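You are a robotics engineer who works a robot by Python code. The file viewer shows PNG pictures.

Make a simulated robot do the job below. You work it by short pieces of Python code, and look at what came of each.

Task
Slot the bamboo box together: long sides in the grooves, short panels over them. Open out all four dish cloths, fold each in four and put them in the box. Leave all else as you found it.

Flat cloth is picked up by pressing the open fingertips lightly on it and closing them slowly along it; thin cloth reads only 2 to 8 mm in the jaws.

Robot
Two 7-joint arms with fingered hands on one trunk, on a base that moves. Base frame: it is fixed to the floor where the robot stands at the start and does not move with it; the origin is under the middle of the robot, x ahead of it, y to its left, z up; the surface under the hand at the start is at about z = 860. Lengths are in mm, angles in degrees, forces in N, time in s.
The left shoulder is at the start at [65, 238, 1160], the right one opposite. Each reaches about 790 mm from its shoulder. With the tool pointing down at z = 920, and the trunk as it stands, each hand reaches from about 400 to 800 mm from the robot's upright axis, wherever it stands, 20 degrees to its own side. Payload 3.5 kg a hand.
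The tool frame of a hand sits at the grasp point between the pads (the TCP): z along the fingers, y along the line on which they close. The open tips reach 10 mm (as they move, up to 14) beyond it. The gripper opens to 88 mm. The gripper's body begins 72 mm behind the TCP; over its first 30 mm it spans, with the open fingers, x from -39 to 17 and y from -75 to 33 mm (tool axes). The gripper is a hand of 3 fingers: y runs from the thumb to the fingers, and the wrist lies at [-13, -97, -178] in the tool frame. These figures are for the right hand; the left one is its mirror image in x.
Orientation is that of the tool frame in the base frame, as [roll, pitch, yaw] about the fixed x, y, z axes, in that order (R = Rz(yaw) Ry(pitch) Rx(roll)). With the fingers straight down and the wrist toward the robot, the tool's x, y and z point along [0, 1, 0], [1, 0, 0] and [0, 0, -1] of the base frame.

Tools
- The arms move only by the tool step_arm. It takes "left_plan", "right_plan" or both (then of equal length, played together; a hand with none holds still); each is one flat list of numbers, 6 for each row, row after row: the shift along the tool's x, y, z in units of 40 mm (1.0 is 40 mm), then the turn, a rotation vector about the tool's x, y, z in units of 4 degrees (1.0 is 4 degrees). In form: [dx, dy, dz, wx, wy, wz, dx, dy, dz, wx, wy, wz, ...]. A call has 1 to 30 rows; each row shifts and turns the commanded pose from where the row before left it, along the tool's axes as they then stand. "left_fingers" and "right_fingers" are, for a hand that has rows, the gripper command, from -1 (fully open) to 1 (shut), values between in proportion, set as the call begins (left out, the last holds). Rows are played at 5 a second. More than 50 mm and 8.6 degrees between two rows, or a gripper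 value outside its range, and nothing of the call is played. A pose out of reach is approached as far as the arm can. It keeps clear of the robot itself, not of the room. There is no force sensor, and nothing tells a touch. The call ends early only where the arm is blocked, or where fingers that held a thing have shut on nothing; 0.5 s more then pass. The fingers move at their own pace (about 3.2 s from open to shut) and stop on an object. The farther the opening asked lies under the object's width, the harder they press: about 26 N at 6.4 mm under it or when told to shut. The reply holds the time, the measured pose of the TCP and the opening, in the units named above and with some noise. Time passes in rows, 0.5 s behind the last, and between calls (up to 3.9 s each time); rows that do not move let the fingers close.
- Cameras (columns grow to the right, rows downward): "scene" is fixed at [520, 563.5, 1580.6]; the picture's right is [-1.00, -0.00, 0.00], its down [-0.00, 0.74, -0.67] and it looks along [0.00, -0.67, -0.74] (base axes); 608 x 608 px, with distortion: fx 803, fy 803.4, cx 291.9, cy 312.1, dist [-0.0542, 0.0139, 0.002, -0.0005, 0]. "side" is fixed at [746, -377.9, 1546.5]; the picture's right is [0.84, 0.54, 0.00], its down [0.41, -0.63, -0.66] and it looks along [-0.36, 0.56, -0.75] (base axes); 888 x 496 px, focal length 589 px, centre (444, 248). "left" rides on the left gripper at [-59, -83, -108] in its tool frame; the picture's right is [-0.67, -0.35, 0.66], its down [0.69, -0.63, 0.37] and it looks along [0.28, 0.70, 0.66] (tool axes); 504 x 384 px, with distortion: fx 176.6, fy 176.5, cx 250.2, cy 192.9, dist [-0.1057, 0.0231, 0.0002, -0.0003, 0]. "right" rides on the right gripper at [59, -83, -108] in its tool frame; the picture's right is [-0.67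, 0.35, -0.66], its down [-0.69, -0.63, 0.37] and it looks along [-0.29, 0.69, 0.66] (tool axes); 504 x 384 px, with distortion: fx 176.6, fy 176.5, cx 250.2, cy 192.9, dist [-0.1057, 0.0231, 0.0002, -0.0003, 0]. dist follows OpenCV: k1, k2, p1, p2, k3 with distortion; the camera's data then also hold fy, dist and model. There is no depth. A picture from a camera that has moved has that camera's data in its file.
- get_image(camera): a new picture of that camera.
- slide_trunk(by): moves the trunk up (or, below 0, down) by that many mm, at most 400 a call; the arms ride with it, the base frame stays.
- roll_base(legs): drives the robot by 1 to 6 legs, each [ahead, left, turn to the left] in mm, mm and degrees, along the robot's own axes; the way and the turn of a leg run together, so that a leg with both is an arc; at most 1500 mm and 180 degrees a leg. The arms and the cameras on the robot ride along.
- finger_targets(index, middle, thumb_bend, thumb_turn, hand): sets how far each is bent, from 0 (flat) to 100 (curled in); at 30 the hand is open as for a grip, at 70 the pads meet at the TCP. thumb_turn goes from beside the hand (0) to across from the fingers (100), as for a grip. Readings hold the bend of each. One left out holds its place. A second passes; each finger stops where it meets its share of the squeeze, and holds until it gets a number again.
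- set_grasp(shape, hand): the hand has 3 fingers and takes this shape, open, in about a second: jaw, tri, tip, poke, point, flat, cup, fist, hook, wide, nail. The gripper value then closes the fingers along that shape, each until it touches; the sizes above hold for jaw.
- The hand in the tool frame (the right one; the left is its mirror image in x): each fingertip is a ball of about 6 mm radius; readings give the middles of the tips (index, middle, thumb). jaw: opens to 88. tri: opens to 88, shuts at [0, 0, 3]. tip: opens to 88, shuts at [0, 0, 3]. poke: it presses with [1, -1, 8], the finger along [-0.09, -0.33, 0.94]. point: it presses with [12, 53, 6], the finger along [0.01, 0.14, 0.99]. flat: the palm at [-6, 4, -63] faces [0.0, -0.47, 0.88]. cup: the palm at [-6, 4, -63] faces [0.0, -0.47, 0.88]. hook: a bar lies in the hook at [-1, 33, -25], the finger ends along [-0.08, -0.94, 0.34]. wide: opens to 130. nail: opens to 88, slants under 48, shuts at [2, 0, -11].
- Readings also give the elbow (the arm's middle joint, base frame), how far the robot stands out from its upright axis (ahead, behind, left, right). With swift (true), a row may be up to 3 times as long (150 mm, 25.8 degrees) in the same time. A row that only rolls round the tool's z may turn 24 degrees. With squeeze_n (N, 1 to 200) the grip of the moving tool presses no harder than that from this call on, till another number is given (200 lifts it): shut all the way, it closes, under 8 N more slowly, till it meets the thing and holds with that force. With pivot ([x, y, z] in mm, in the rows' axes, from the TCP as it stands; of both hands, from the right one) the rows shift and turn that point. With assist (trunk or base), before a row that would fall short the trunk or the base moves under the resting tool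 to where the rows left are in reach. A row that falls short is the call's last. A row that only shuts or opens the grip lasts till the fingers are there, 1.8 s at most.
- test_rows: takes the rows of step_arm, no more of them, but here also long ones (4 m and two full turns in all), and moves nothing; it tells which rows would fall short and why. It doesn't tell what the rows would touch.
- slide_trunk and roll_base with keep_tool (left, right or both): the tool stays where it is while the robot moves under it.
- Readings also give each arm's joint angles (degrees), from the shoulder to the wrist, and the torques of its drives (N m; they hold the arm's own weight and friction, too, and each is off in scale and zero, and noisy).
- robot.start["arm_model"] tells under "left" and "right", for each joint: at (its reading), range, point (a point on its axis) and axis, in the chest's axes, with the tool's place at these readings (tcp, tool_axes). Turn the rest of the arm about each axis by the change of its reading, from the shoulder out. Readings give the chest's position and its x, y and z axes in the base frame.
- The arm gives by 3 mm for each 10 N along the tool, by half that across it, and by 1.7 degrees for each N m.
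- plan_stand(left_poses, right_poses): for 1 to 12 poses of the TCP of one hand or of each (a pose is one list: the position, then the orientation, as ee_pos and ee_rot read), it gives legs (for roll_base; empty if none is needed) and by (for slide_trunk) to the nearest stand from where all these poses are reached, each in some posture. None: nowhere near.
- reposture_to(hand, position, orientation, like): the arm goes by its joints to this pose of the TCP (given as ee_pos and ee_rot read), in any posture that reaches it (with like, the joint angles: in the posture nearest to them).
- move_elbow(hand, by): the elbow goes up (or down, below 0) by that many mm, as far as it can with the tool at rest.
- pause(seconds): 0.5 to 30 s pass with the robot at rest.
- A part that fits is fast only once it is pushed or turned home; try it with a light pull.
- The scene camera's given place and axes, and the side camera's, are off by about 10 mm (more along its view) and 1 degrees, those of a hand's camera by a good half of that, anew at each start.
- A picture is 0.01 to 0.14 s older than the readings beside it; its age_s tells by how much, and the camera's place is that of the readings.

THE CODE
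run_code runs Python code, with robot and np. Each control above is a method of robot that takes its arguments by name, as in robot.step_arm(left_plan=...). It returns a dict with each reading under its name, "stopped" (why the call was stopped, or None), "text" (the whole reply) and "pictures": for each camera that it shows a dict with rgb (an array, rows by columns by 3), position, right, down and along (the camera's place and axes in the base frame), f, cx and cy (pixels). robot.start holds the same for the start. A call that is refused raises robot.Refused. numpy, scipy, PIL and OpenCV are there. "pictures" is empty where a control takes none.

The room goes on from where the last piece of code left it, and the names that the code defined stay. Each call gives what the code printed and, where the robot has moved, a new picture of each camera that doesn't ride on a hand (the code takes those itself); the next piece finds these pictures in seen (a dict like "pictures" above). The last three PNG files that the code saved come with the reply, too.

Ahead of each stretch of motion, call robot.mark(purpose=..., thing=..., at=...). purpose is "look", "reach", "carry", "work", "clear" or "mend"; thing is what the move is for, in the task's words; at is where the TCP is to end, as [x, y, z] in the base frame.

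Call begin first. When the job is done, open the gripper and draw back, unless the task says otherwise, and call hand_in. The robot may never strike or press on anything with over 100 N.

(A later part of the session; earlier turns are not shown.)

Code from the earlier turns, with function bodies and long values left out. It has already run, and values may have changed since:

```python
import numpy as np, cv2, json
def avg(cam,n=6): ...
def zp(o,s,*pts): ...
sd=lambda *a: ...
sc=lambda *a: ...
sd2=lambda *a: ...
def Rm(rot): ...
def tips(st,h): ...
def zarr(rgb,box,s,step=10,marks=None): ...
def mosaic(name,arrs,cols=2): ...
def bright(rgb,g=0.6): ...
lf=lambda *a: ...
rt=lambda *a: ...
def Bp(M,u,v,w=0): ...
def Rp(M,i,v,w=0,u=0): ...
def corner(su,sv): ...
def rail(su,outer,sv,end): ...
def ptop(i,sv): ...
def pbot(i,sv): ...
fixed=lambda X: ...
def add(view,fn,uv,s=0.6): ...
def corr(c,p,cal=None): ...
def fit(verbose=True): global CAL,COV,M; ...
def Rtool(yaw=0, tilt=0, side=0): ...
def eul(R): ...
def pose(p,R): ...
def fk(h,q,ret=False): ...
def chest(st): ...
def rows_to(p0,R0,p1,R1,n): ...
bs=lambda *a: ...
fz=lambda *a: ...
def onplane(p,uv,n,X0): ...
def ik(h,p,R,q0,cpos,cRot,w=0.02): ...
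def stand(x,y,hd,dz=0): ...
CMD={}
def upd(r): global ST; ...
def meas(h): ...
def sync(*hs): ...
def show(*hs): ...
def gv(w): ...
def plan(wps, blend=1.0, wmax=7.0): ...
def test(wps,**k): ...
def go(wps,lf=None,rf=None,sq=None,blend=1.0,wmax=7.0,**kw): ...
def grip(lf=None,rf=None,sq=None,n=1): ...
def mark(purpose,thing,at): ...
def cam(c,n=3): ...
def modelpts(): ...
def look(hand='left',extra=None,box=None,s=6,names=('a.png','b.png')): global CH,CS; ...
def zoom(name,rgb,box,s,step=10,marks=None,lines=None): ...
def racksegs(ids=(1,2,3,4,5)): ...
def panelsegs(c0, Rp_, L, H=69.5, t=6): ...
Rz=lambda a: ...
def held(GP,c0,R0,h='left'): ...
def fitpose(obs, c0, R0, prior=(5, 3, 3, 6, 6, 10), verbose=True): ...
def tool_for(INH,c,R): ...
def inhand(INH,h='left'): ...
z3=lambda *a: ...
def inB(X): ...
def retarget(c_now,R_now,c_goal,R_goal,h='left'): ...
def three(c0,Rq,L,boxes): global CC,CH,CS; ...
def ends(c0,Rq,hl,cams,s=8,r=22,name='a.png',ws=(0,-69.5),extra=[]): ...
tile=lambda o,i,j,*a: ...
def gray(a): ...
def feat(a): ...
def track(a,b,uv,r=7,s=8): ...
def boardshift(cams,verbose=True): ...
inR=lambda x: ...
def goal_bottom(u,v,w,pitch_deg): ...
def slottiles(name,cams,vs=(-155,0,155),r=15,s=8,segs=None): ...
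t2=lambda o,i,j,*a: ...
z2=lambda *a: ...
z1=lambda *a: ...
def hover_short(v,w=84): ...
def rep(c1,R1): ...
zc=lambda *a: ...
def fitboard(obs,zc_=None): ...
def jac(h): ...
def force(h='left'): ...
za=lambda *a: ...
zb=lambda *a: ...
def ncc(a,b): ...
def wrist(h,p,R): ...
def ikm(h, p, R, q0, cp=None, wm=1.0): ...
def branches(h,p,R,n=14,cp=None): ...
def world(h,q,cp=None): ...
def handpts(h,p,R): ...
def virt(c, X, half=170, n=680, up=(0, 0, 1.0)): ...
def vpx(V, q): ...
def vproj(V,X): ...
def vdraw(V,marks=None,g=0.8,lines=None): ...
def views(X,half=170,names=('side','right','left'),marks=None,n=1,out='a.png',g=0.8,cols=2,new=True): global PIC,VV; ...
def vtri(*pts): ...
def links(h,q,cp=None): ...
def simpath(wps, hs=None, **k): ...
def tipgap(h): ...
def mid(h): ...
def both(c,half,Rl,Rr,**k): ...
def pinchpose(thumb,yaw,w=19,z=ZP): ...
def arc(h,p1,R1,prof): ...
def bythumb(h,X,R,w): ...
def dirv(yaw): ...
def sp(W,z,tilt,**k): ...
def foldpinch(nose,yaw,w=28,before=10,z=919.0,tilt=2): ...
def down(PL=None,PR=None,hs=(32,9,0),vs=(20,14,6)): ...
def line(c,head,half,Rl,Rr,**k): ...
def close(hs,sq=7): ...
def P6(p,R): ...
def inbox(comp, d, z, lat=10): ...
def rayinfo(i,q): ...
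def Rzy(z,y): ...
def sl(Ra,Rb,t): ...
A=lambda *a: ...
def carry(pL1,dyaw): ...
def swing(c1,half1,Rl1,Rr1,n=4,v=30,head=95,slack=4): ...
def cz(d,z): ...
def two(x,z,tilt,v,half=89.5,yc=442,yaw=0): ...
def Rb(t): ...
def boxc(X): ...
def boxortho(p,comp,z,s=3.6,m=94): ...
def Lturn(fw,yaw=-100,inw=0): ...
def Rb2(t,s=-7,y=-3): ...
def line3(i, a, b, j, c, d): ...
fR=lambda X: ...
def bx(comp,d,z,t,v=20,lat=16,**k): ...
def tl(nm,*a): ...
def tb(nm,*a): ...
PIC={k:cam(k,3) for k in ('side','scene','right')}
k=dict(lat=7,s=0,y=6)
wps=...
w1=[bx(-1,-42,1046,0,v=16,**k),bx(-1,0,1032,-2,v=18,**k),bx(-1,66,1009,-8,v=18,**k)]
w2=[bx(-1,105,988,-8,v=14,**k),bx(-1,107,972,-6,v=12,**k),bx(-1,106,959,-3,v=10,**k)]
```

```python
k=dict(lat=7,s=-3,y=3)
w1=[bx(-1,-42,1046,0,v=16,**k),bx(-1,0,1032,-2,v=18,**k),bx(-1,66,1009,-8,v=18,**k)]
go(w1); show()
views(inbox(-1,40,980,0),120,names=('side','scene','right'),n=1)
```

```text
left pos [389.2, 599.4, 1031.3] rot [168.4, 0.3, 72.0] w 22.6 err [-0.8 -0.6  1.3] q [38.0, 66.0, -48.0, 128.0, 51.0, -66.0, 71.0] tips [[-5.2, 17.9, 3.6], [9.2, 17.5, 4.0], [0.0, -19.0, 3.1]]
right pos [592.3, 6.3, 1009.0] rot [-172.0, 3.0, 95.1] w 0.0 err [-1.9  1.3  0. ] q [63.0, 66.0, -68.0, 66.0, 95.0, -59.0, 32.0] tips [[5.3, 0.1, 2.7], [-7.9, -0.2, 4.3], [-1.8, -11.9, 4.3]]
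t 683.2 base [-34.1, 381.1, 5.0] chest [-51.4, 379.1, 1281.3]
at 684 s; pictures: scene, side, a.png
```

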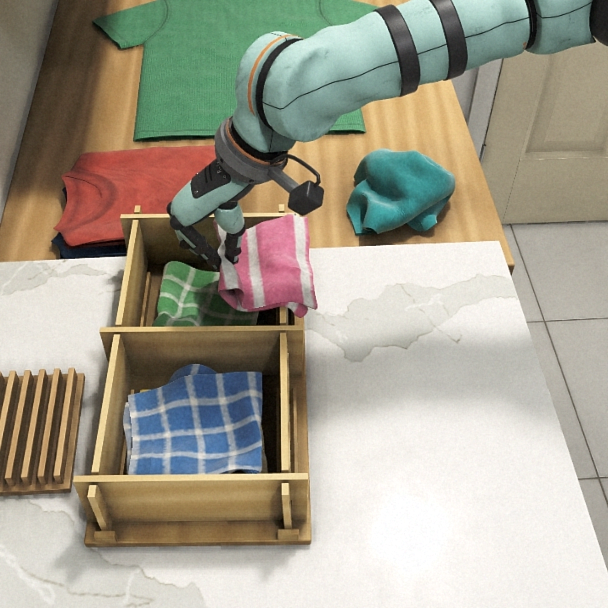

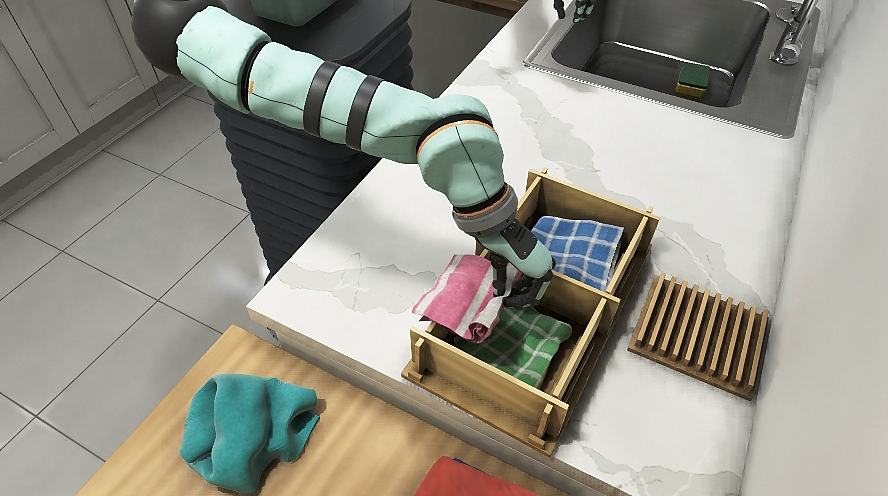

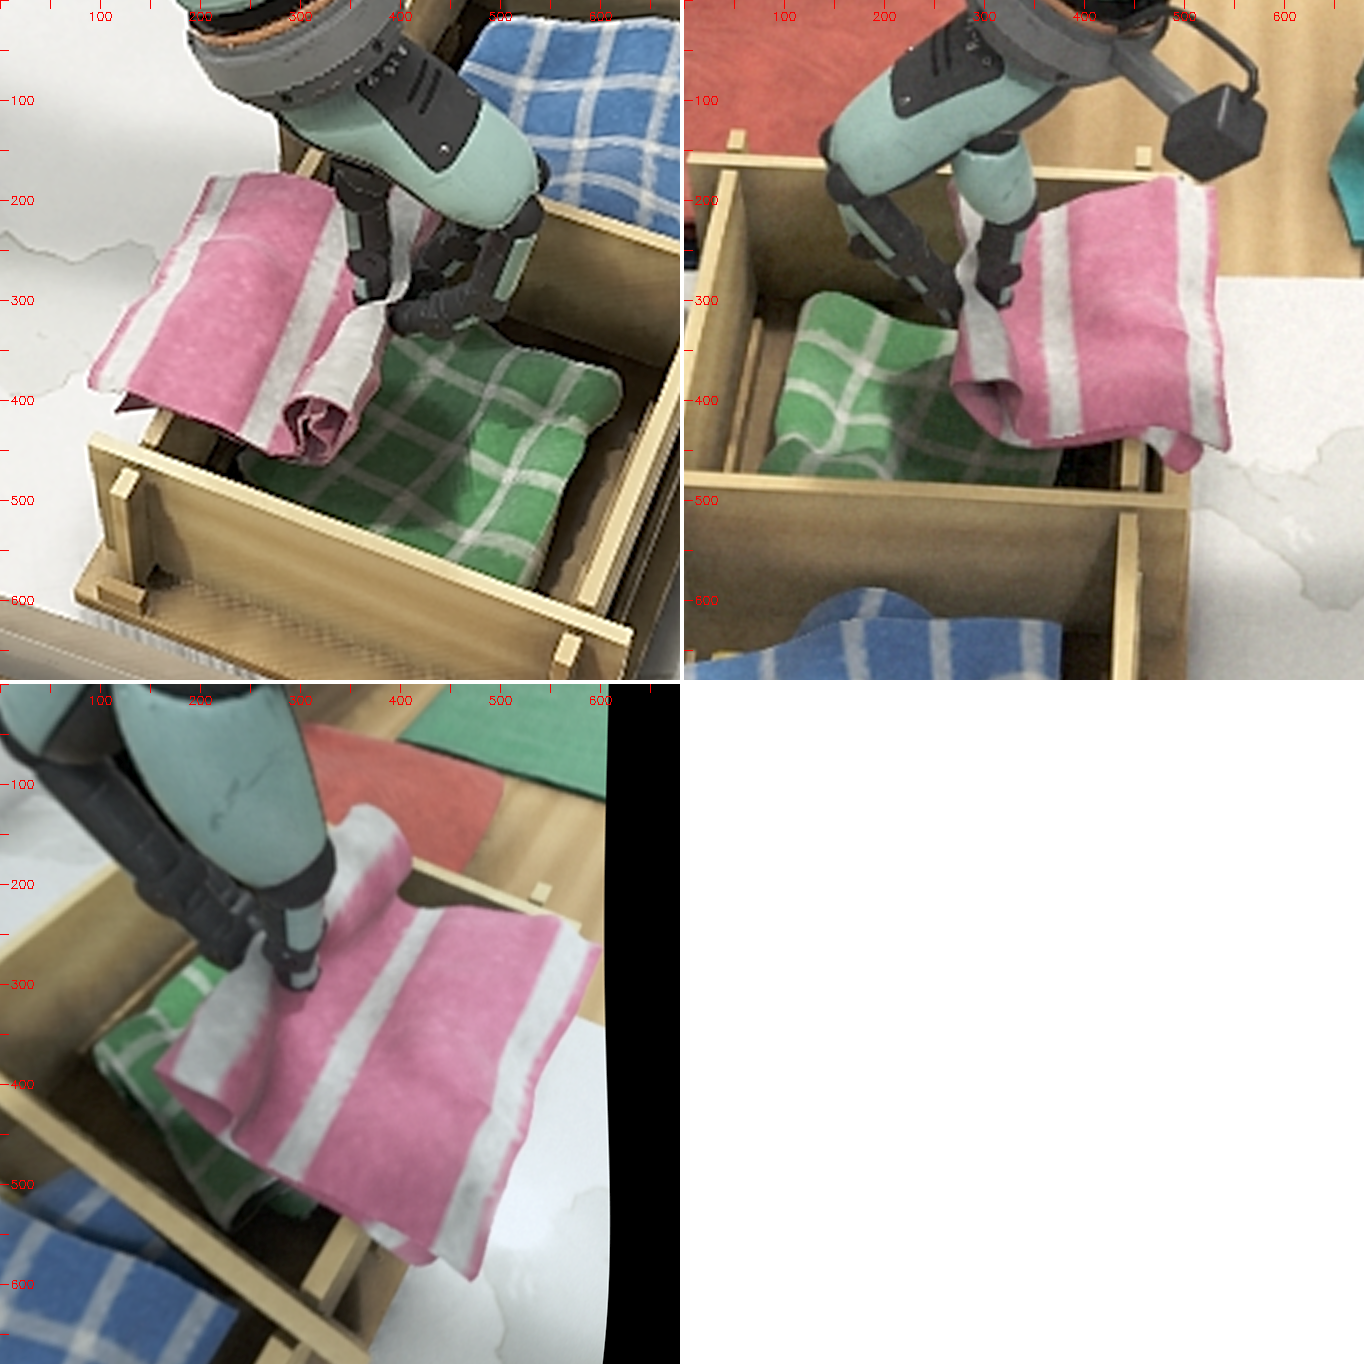

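```python
w2=[bx(-1,106,988,-8,v=14,**k),bx(-1,108,972,-6,v=12,**k),bx(-1,107,959,-3,v=10,**k)]
go(w2); show()
views(inbox(-1,70,945,0),110,names=('side','scene','right'),n=2)
```

```text
left pos [389.2, 599.5, 1031.3] rot [168.4, 0.3, 72.0] w 22.6 err [-0.8 -0.5  1.3] q [38.0, 66.0, -48.0, 128.0, 51.0, -66.0, 71.0] tips [[-5.2, 17.9, 3.6], [9.2, 17.5, 4.0], [0.0, -19.0, 3.1]]
right pos [633.4, 7.4, 959.5] rot [-176.8, 3.1, 94.9] w 0.0 err [-1.7  0.9  0.5] q [60.0, 54.0, -66.0, 47.0, 92.0, -48.0, 20.0] tips [[5.3, 0.1, 2.7], [-7.8, 2.4, 3.6], [-1.8, -11.9, 4.3]]
t 685.4 base [-34.1, 381.1, 5.0] chest [-51.4, 379.2, 1281.3]
at 685 s; pictures: scene, side, a.png
```

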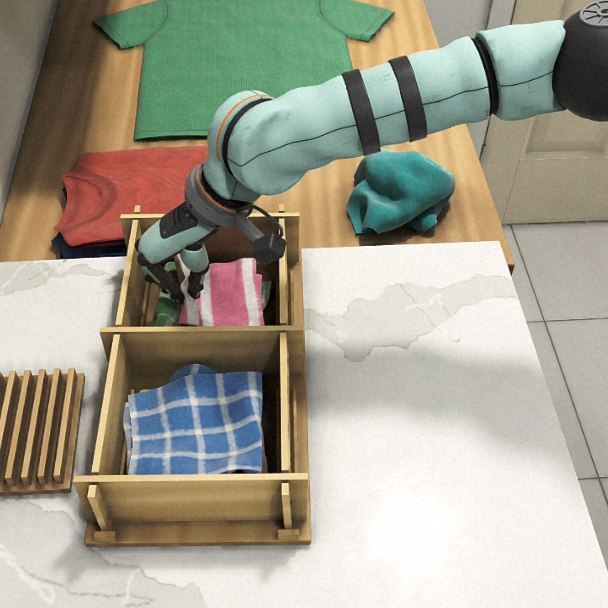

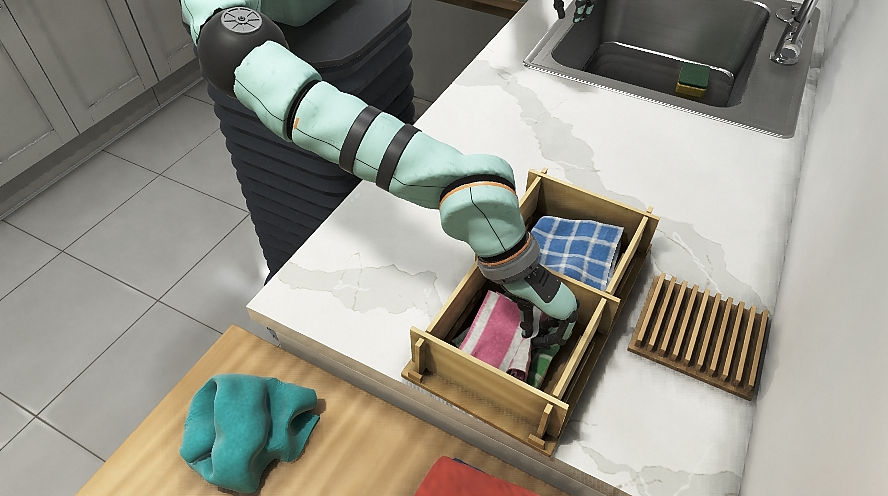

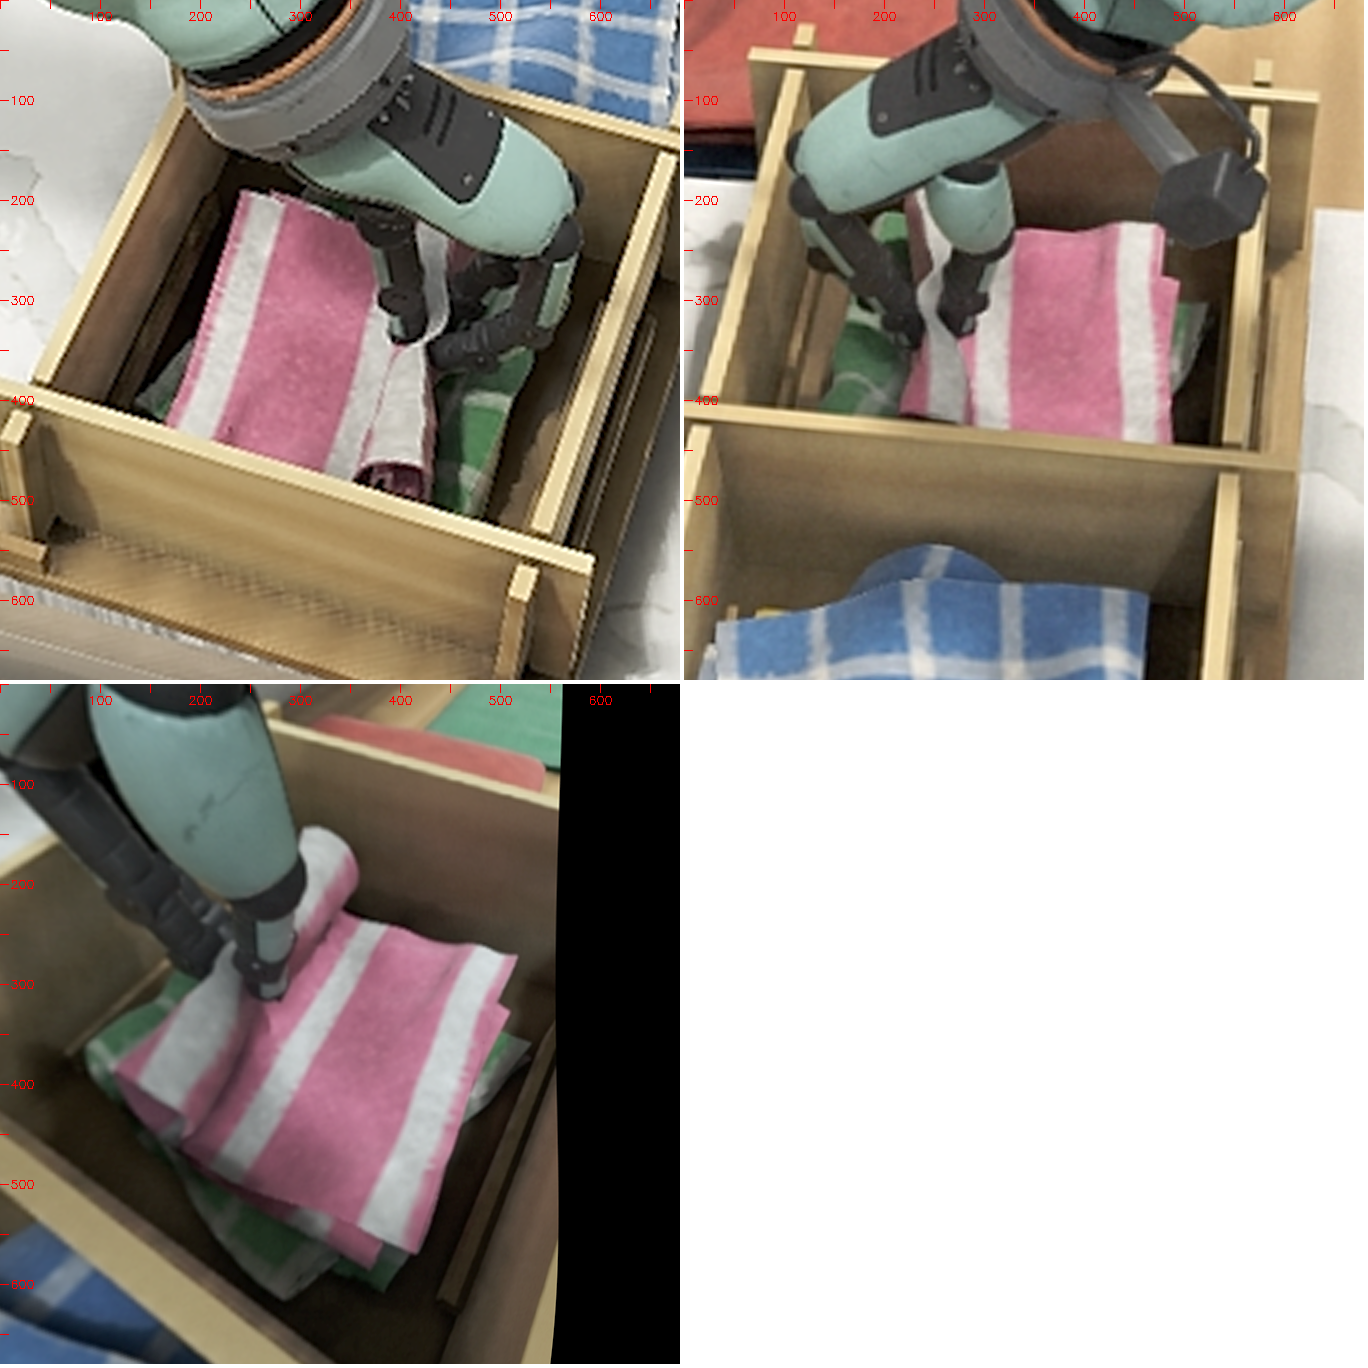

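```python
mark('clear','pink dish cloth',inbox(-1,100,1010,7))
go([bx(-1,105,961,-3,v=1.0,**k),bx(-1,105,972,-3,v=7,**k)],rf=gv(20))
show()
views(inbox(-1,70,945,0),110,names=('side','scene','right'),n=2)
```

```text
left pos [389.1, 599.4, 1031.4] rot [168.4, 0.3, 72.0] w 22.6 err [-0.9 -0.6  1.4] q [38.0, 66.0, -48.0, 128.0, 51.0, -66.0, 71.0] tips [[-5.2, 17.9, 3.6], [9.2, 17.5, 4.0], [0.0, -19.0, 3.1]]
right pos [631.0, 7.0, 972.3] rot [-176.8, 3.1, 94.9] w 21.0 err [-2.1  0.5  0.3] q [61.0, 56.0, -66.0, 51.0, 91.0, -50.0, 22.0] tips [[5.8, 16.0, 2.5], [-9.1, 15.7, 2.9], [-0.4, -17.0, 2.9]]
t 687.5 base [-34.1, 381.1, 5.0] chest [-51.5, 379.2, 1281.3]
at 688 s; pictures: scene, side, a.png
```

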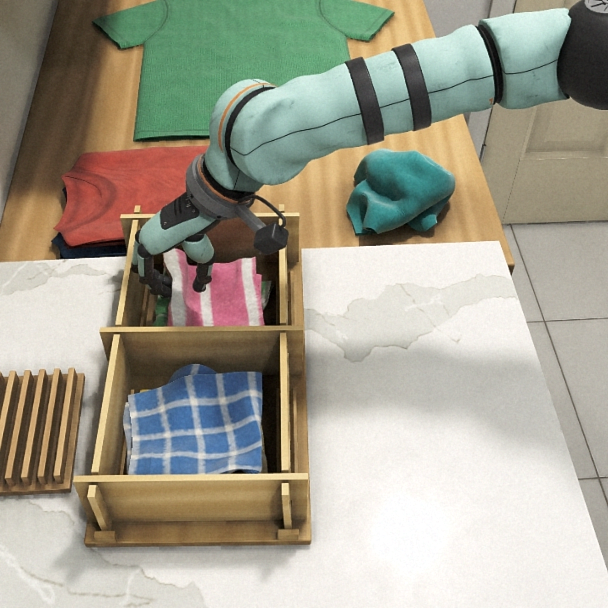

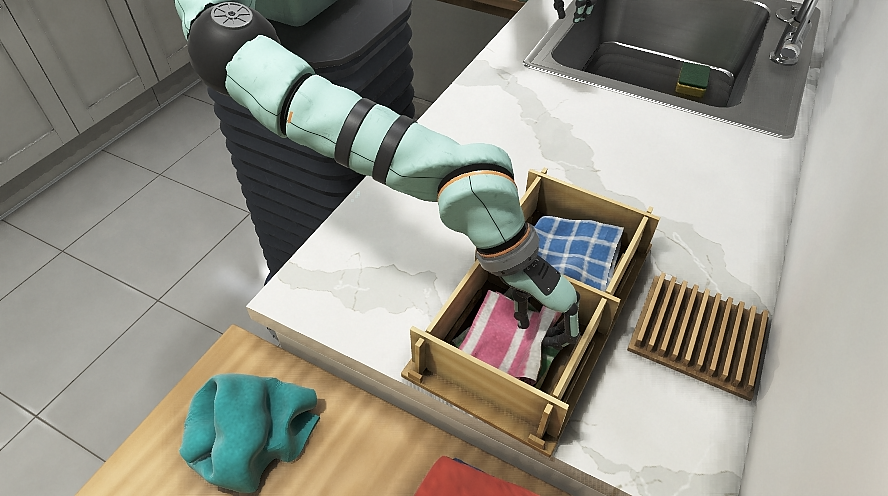

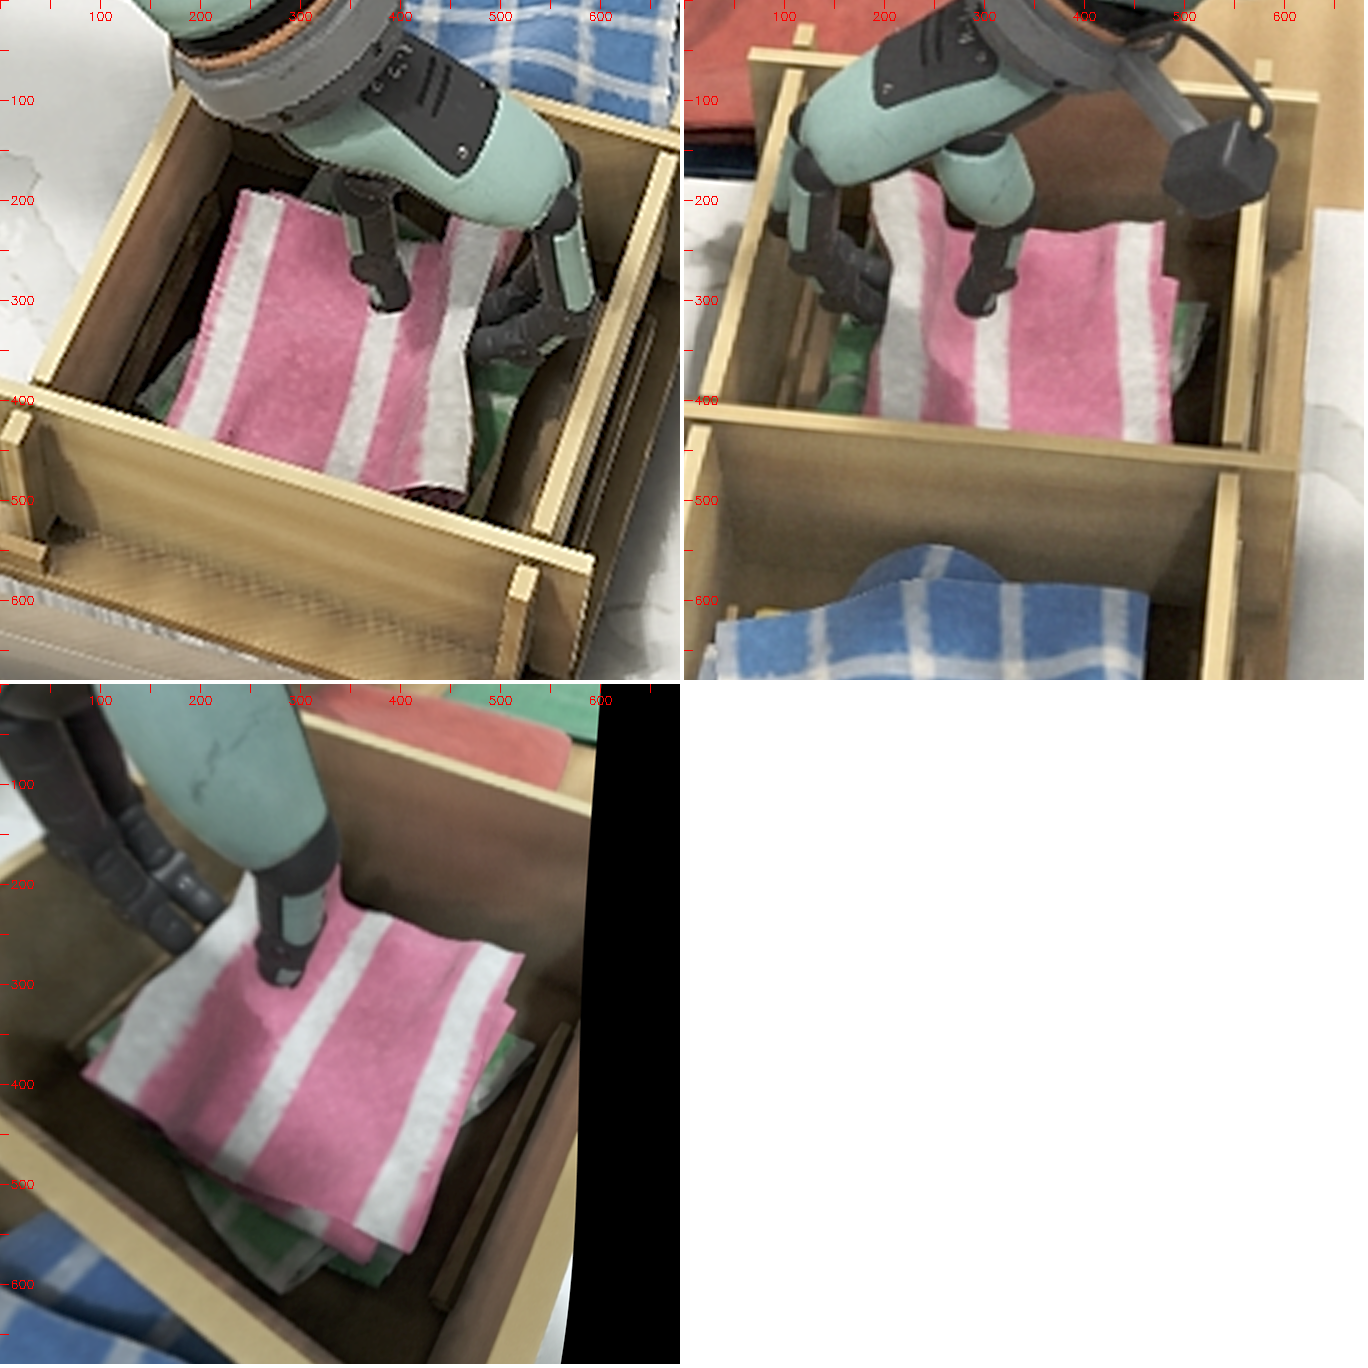

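```python
go([bx(-1,106,990,-3,v=9,**k),bx(-1,104,1012,-2,v=14,**k)])
show()
views(inbox(-1,70,945,0),110,names=('side','scene','right'),n=2)
```

```text
left pos [389.2, 599.4, 1031.3] rot [168.4, 0.3, 72.0] w 22.6 err [-0.8 -0.6  1.3] q [38.0, 66.0, -48.0, 128.0, 51.0, -66.0, 71.0] tips [[-5.2, 17.9, 3.6], [9.2, 17.5, 4.0], [0.0, -19.0, 3.1]]
right pos [629.8, 6.8, 1012.7] rot [-177.8, 2.7, 94.8] w 19.2 err [-2.3  0.4  0.7] q [64.0, 61.0, -67.0, 57.0, 93.0, -52.0, 26.0] tips [[5.6, 15.6, 4.7], [-9.1, 15.7, 2.9], [-0.4, -17.0, 2.9]]
t 688.9 base [-34.1, 381.1, 5.0] chest [-51.6, 379.1, 1281.4]
at 689 s; pictures: scene, side, a.png
```

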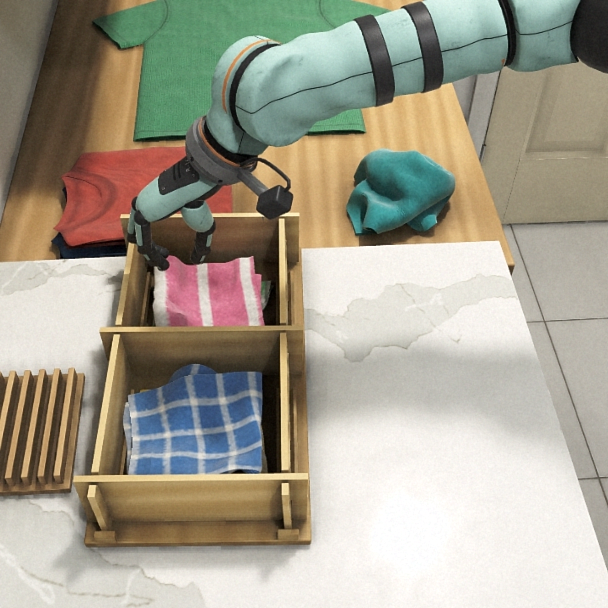

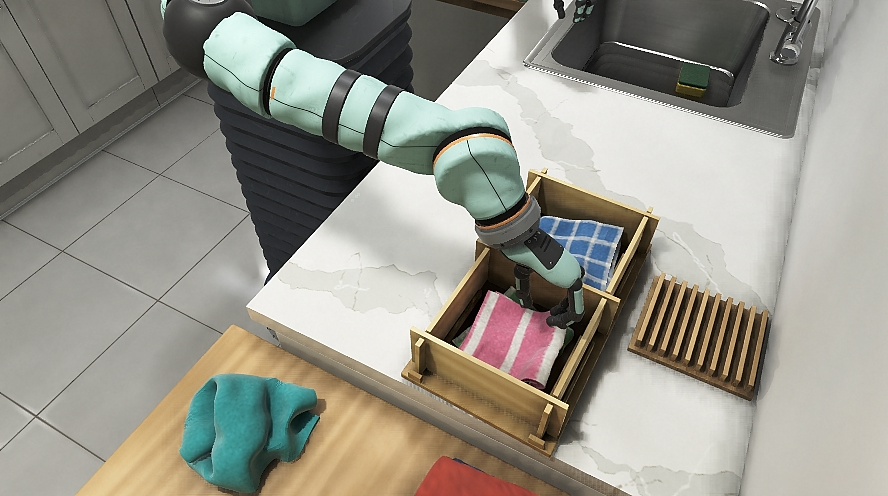

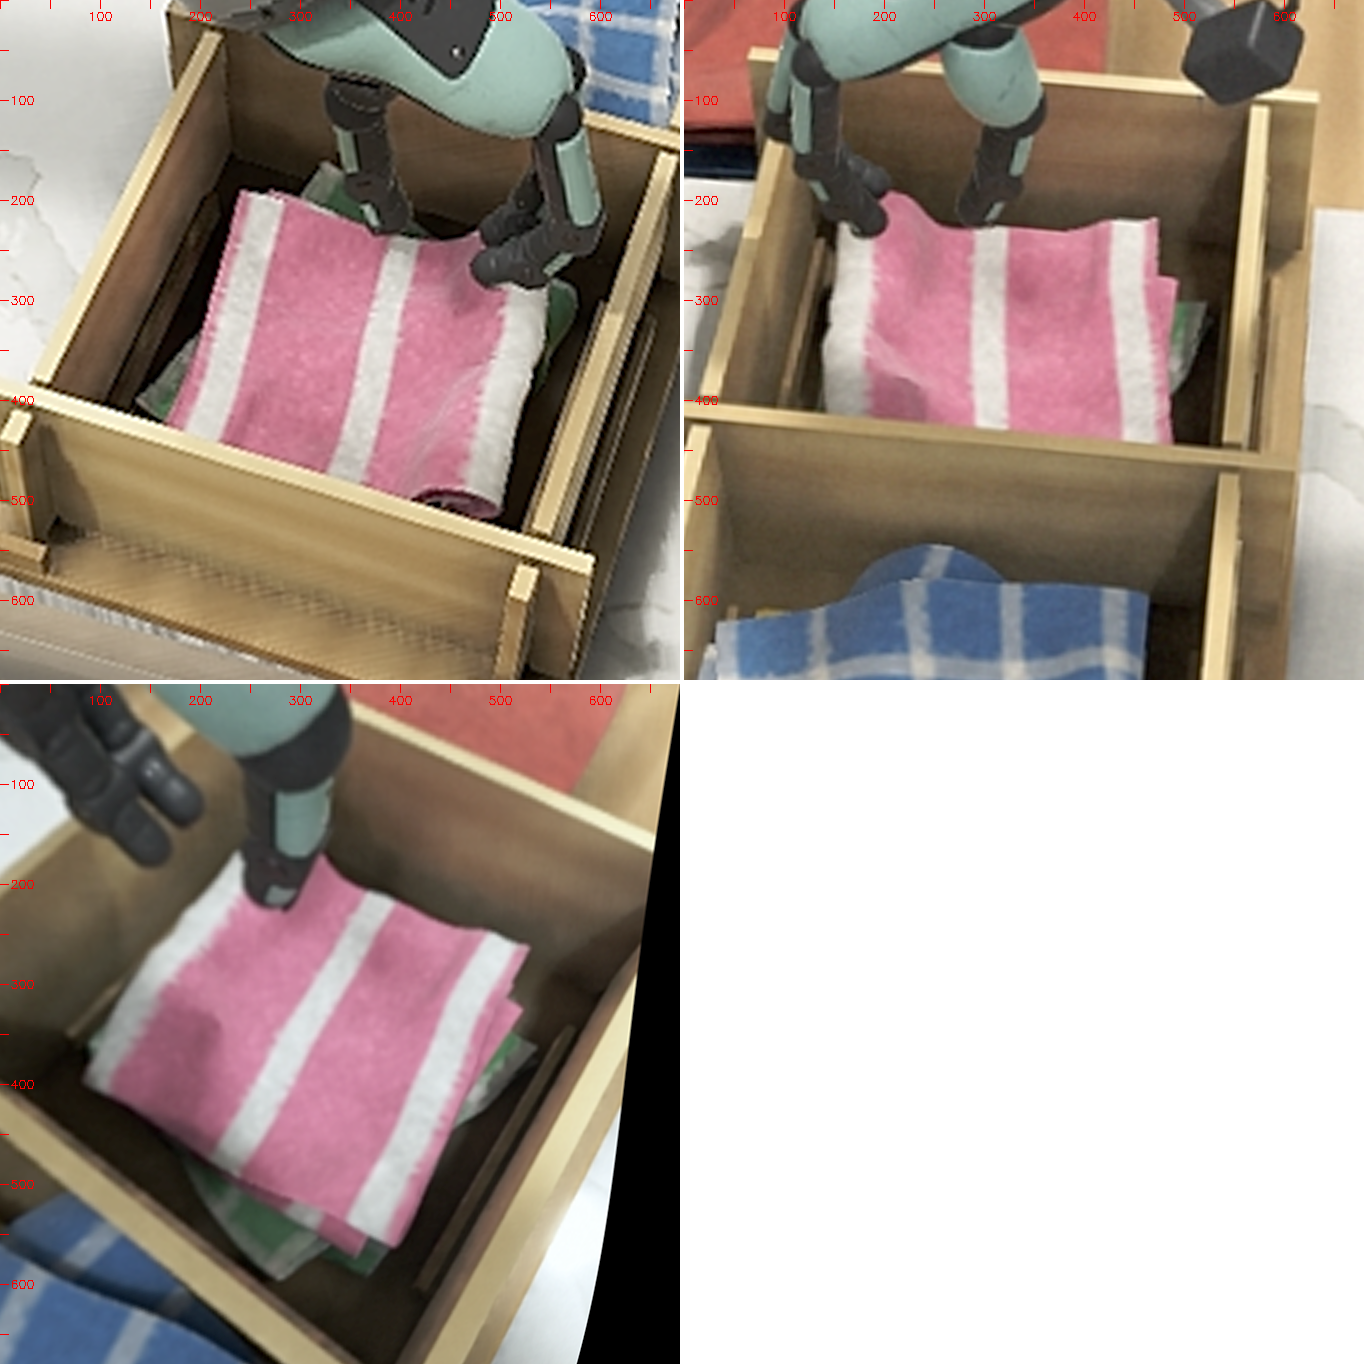

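```python
mark('clear','bamboo box',A(430,80,1120))
wps=[dict(right=(A(615,14,1060),Rtool(5,0,-2)),v=26),dict(right=(A(530,60,1110),Rtool(6,6)),v=36),dict(right=(A(430,80,1120),Rtool(6,12)),left=CMD['left'],v=30,hold=3)]
test(wps); simpath(wps)
go(wps,lf=-1,rf=-1); show()
views(A(600,76,950),175,names=('side','scene','right'),n=3,out='b.png')
views(inbox(1,75,945,0),105,names=('side','scene','right'),new=False,out='a.png')
views(inbox(-1,75,945,0),105,names=('side','scene','right'),new=False,out='c.png')
```

```text
10 rows: every row is in reach
left lowest elbow [  97.  883. 1192.] min wrist z 1184.0 max err 0.0 end q [ 37.  66. -49. 128.  50. -65.  70.]
right lowest elbow [ 257.  -43. 1255.] min wrist z 1204.0 max err 0.0 end q [ 54. 102. -61. 132.  59. -52.  84.]
left pos [388.2, 600.8, 1031.7] rot [168.4, 0.2, 72.1] w 82.2 err [-1.8  0.8  1.7] q [38.0, 67.0, -48.0, 128.0, 51.0, -65.0, 70.0] tips [[-4.7, 49.0, 1.9], [8.9, 50.3, 2.6], [-0.1, -50.5, 0.9]]
right pos [427.9, 81.6, 1121.1] rot [168.3, -0.2, 95.5] w 81.8 err [-2.1  1.6  1.1] q [54.0, 102.0, -61.0, 132.0, 60.0, -53.0, 85.0] tips [[4.9, 47.9, 2.7], [-9.2, 50.9, 3.7], [-0.4, -50.1, 0.8]]
t 692.1 base [-34.1, 381.1, 5.0] chest [-52.8, 379.0, 1281.4]
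at 697 s; pictures: scene, side, b.png, a.png, c.png
```

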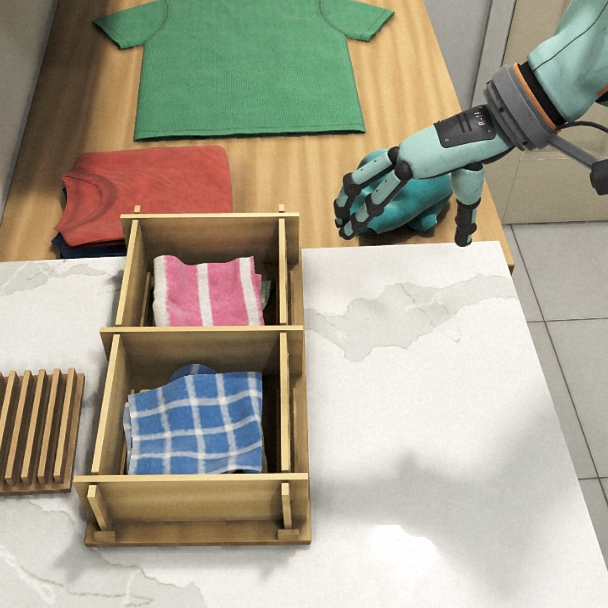

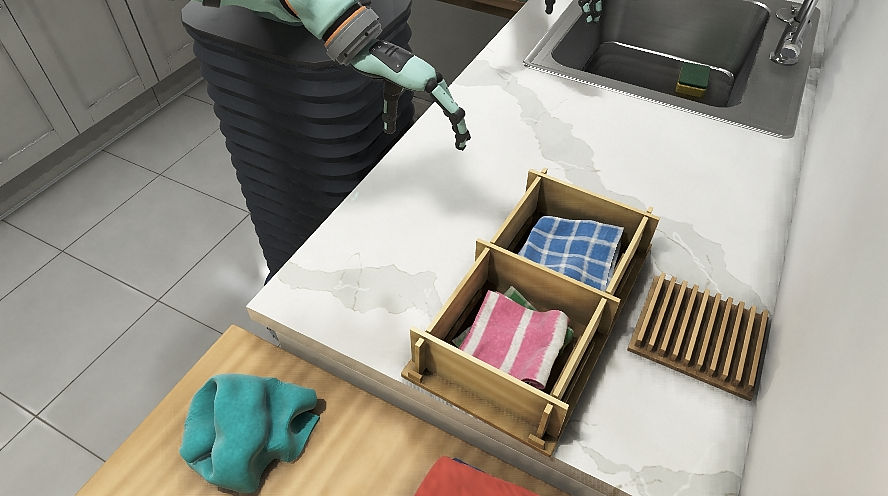

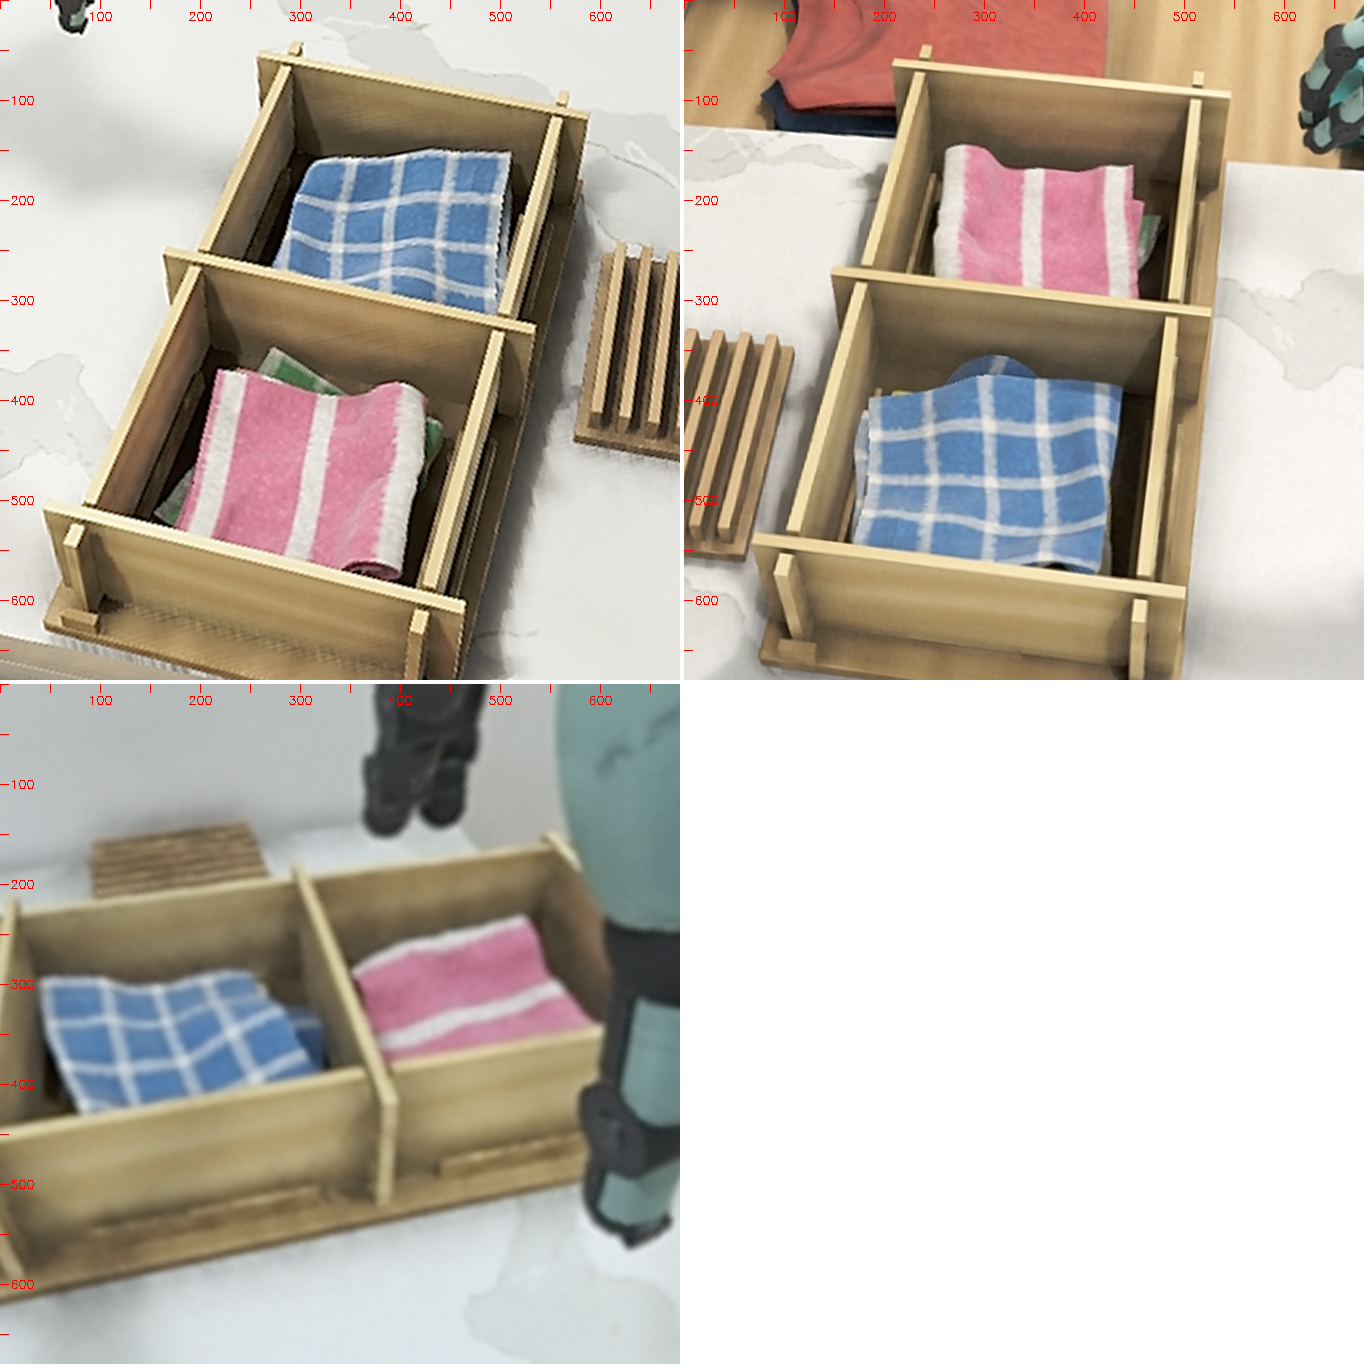

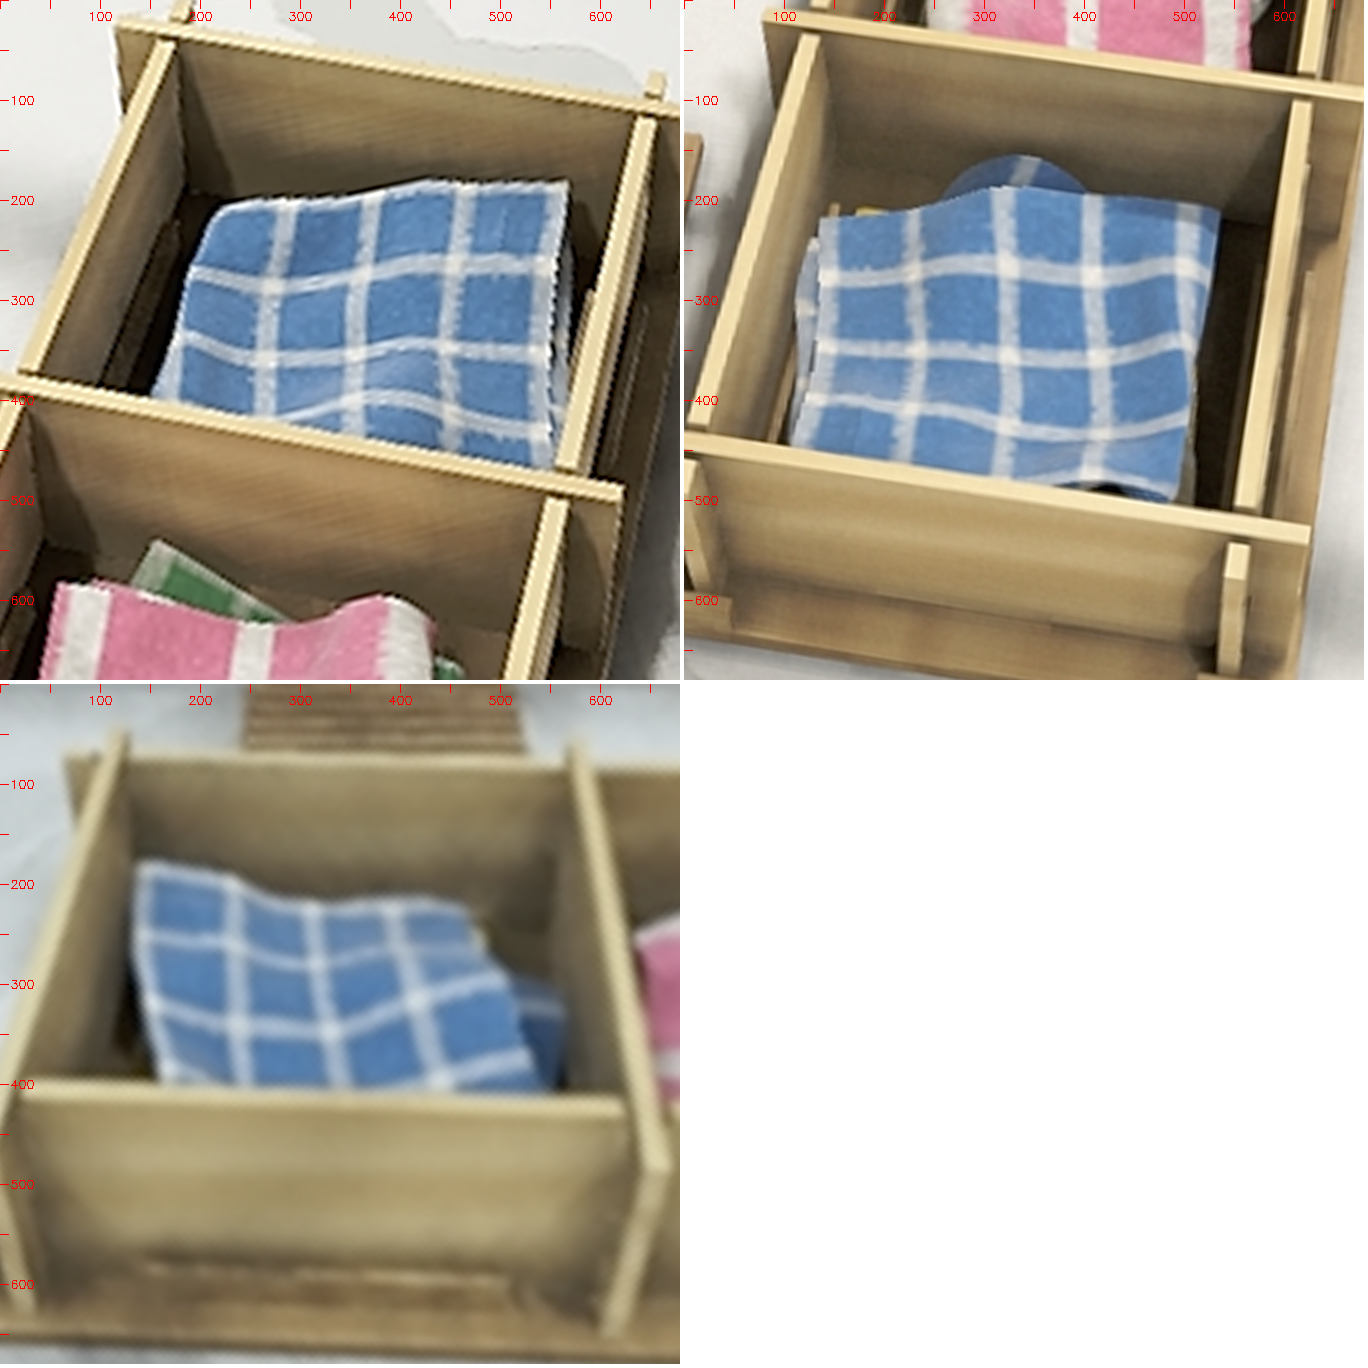

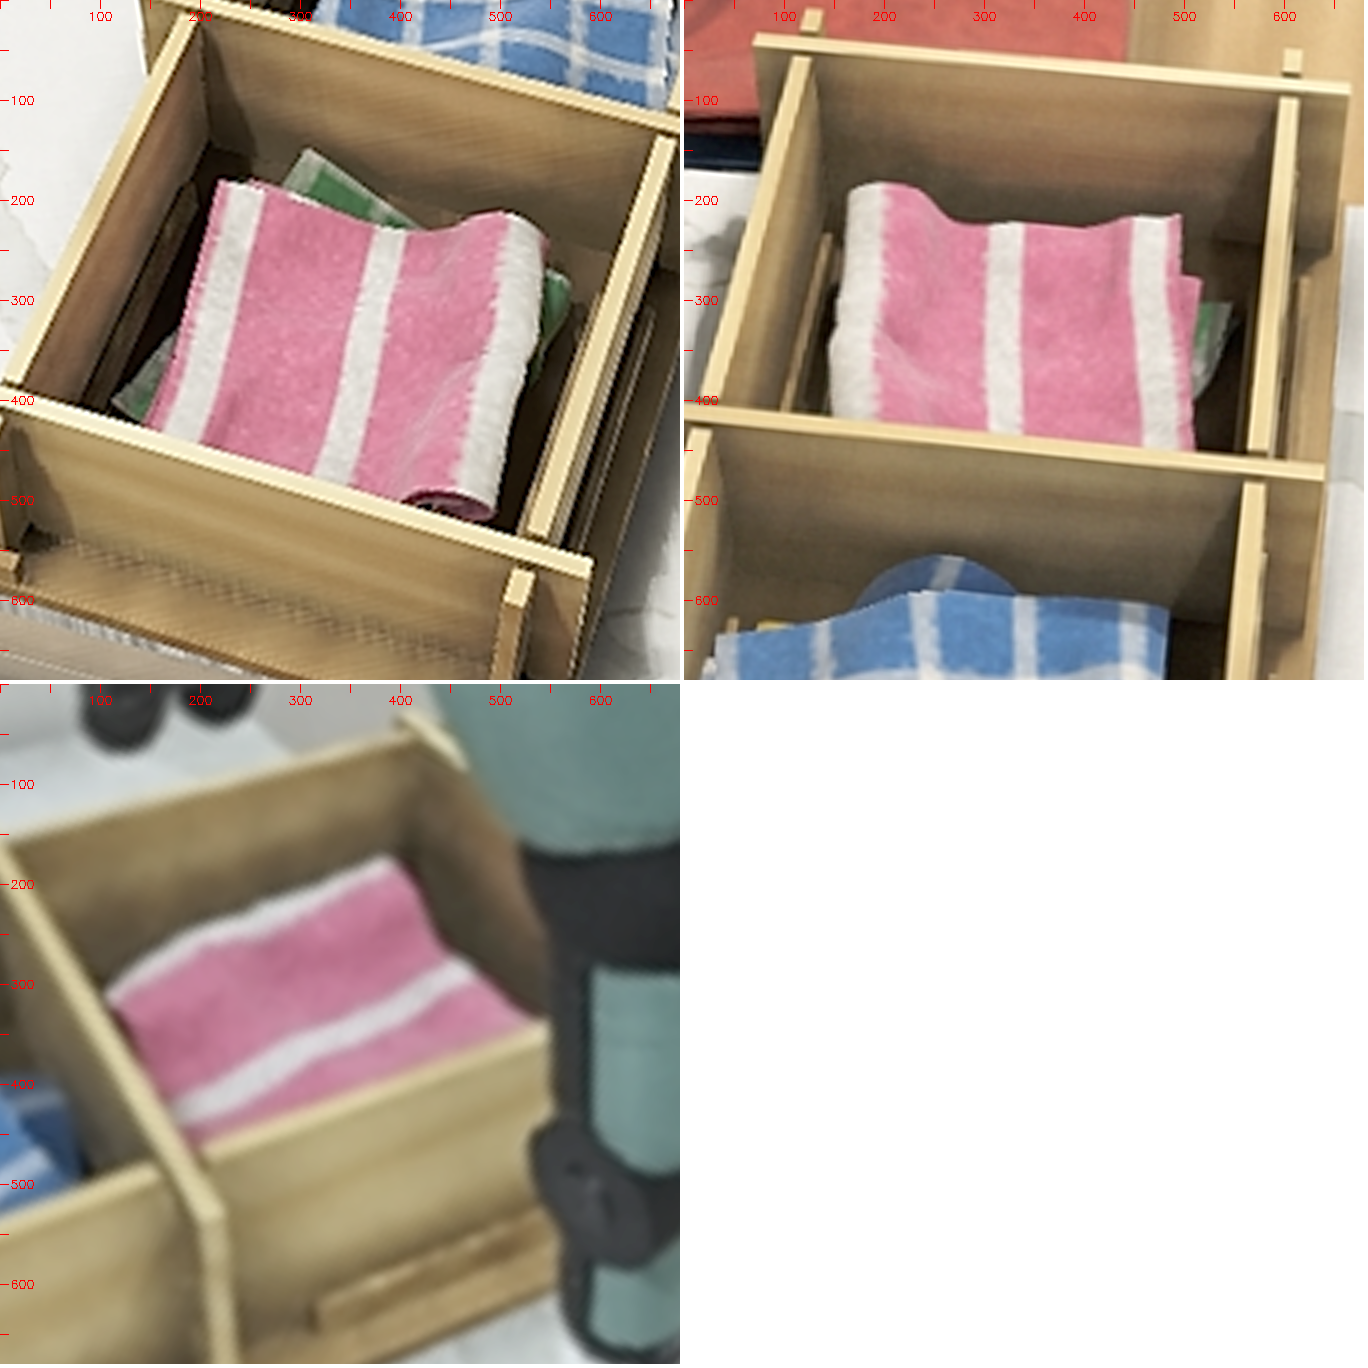

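```python
tb('pink loop left',(0,(500,213)),(2,(108,310)))
tb('pink loop right',(1,(200,183)),(2,(385,173)))
tb('pink hem corner',(0,(150,428)),(1,(497,215)))
views(inbox(1,75,945,0),105,names=('side','scene','right'),new=False,out='a.png')
for nm,a in [('blue1',((0,(268,288)),(1,(402,428)))),('blue2',((0,(358,352)),(1,(325,355)))),('blue3',((0,(540,352)),(1,(138,346))))]:
    print(nm,vtri(*a))
from PIL import Image
s=robot.start['pictures']
top=np.hstack([s['scene']['rgb'],PIC['scene']['rgb'].astype('uint8')]); Image.fromarray(top.astype('uint8')).save('b.png')
Image.fromarray(np.vstack([s['side']['rgb'],PIC['side']['rgb']]).astype('uint8')).save('c.png')
```

```text
pink loop left [636.7  59.1 952.5] d,lat,z 111 59 952 [[1.6, -1.0], [0.0, 1.0]]
pink loop right [654.9 -43.  964.4] d,lat,z 125 -43 964 [[0.0, 0.0], [0.0, 0.0]]
pink hem corner [562.4 -55.6 952.4] d,lat,z 32 -52 952 [[-0.7, -0.3], [-0.7, 0.2]]
blue1 (array([570.7, 176.4, 938. ]), [[2.0, 0.5], [3.1, -0.7]])
blue2 (array([602.3, 156.6, 938.4]), [[-0.3, -0.1], [-0.5, 0.1]])
blue3 (array([658.3, 167.9, 942.8]), [[0.3, 0.1], [0.4, -0.1]])
at 697 s; pictures: a.png, b.png, c.png
```

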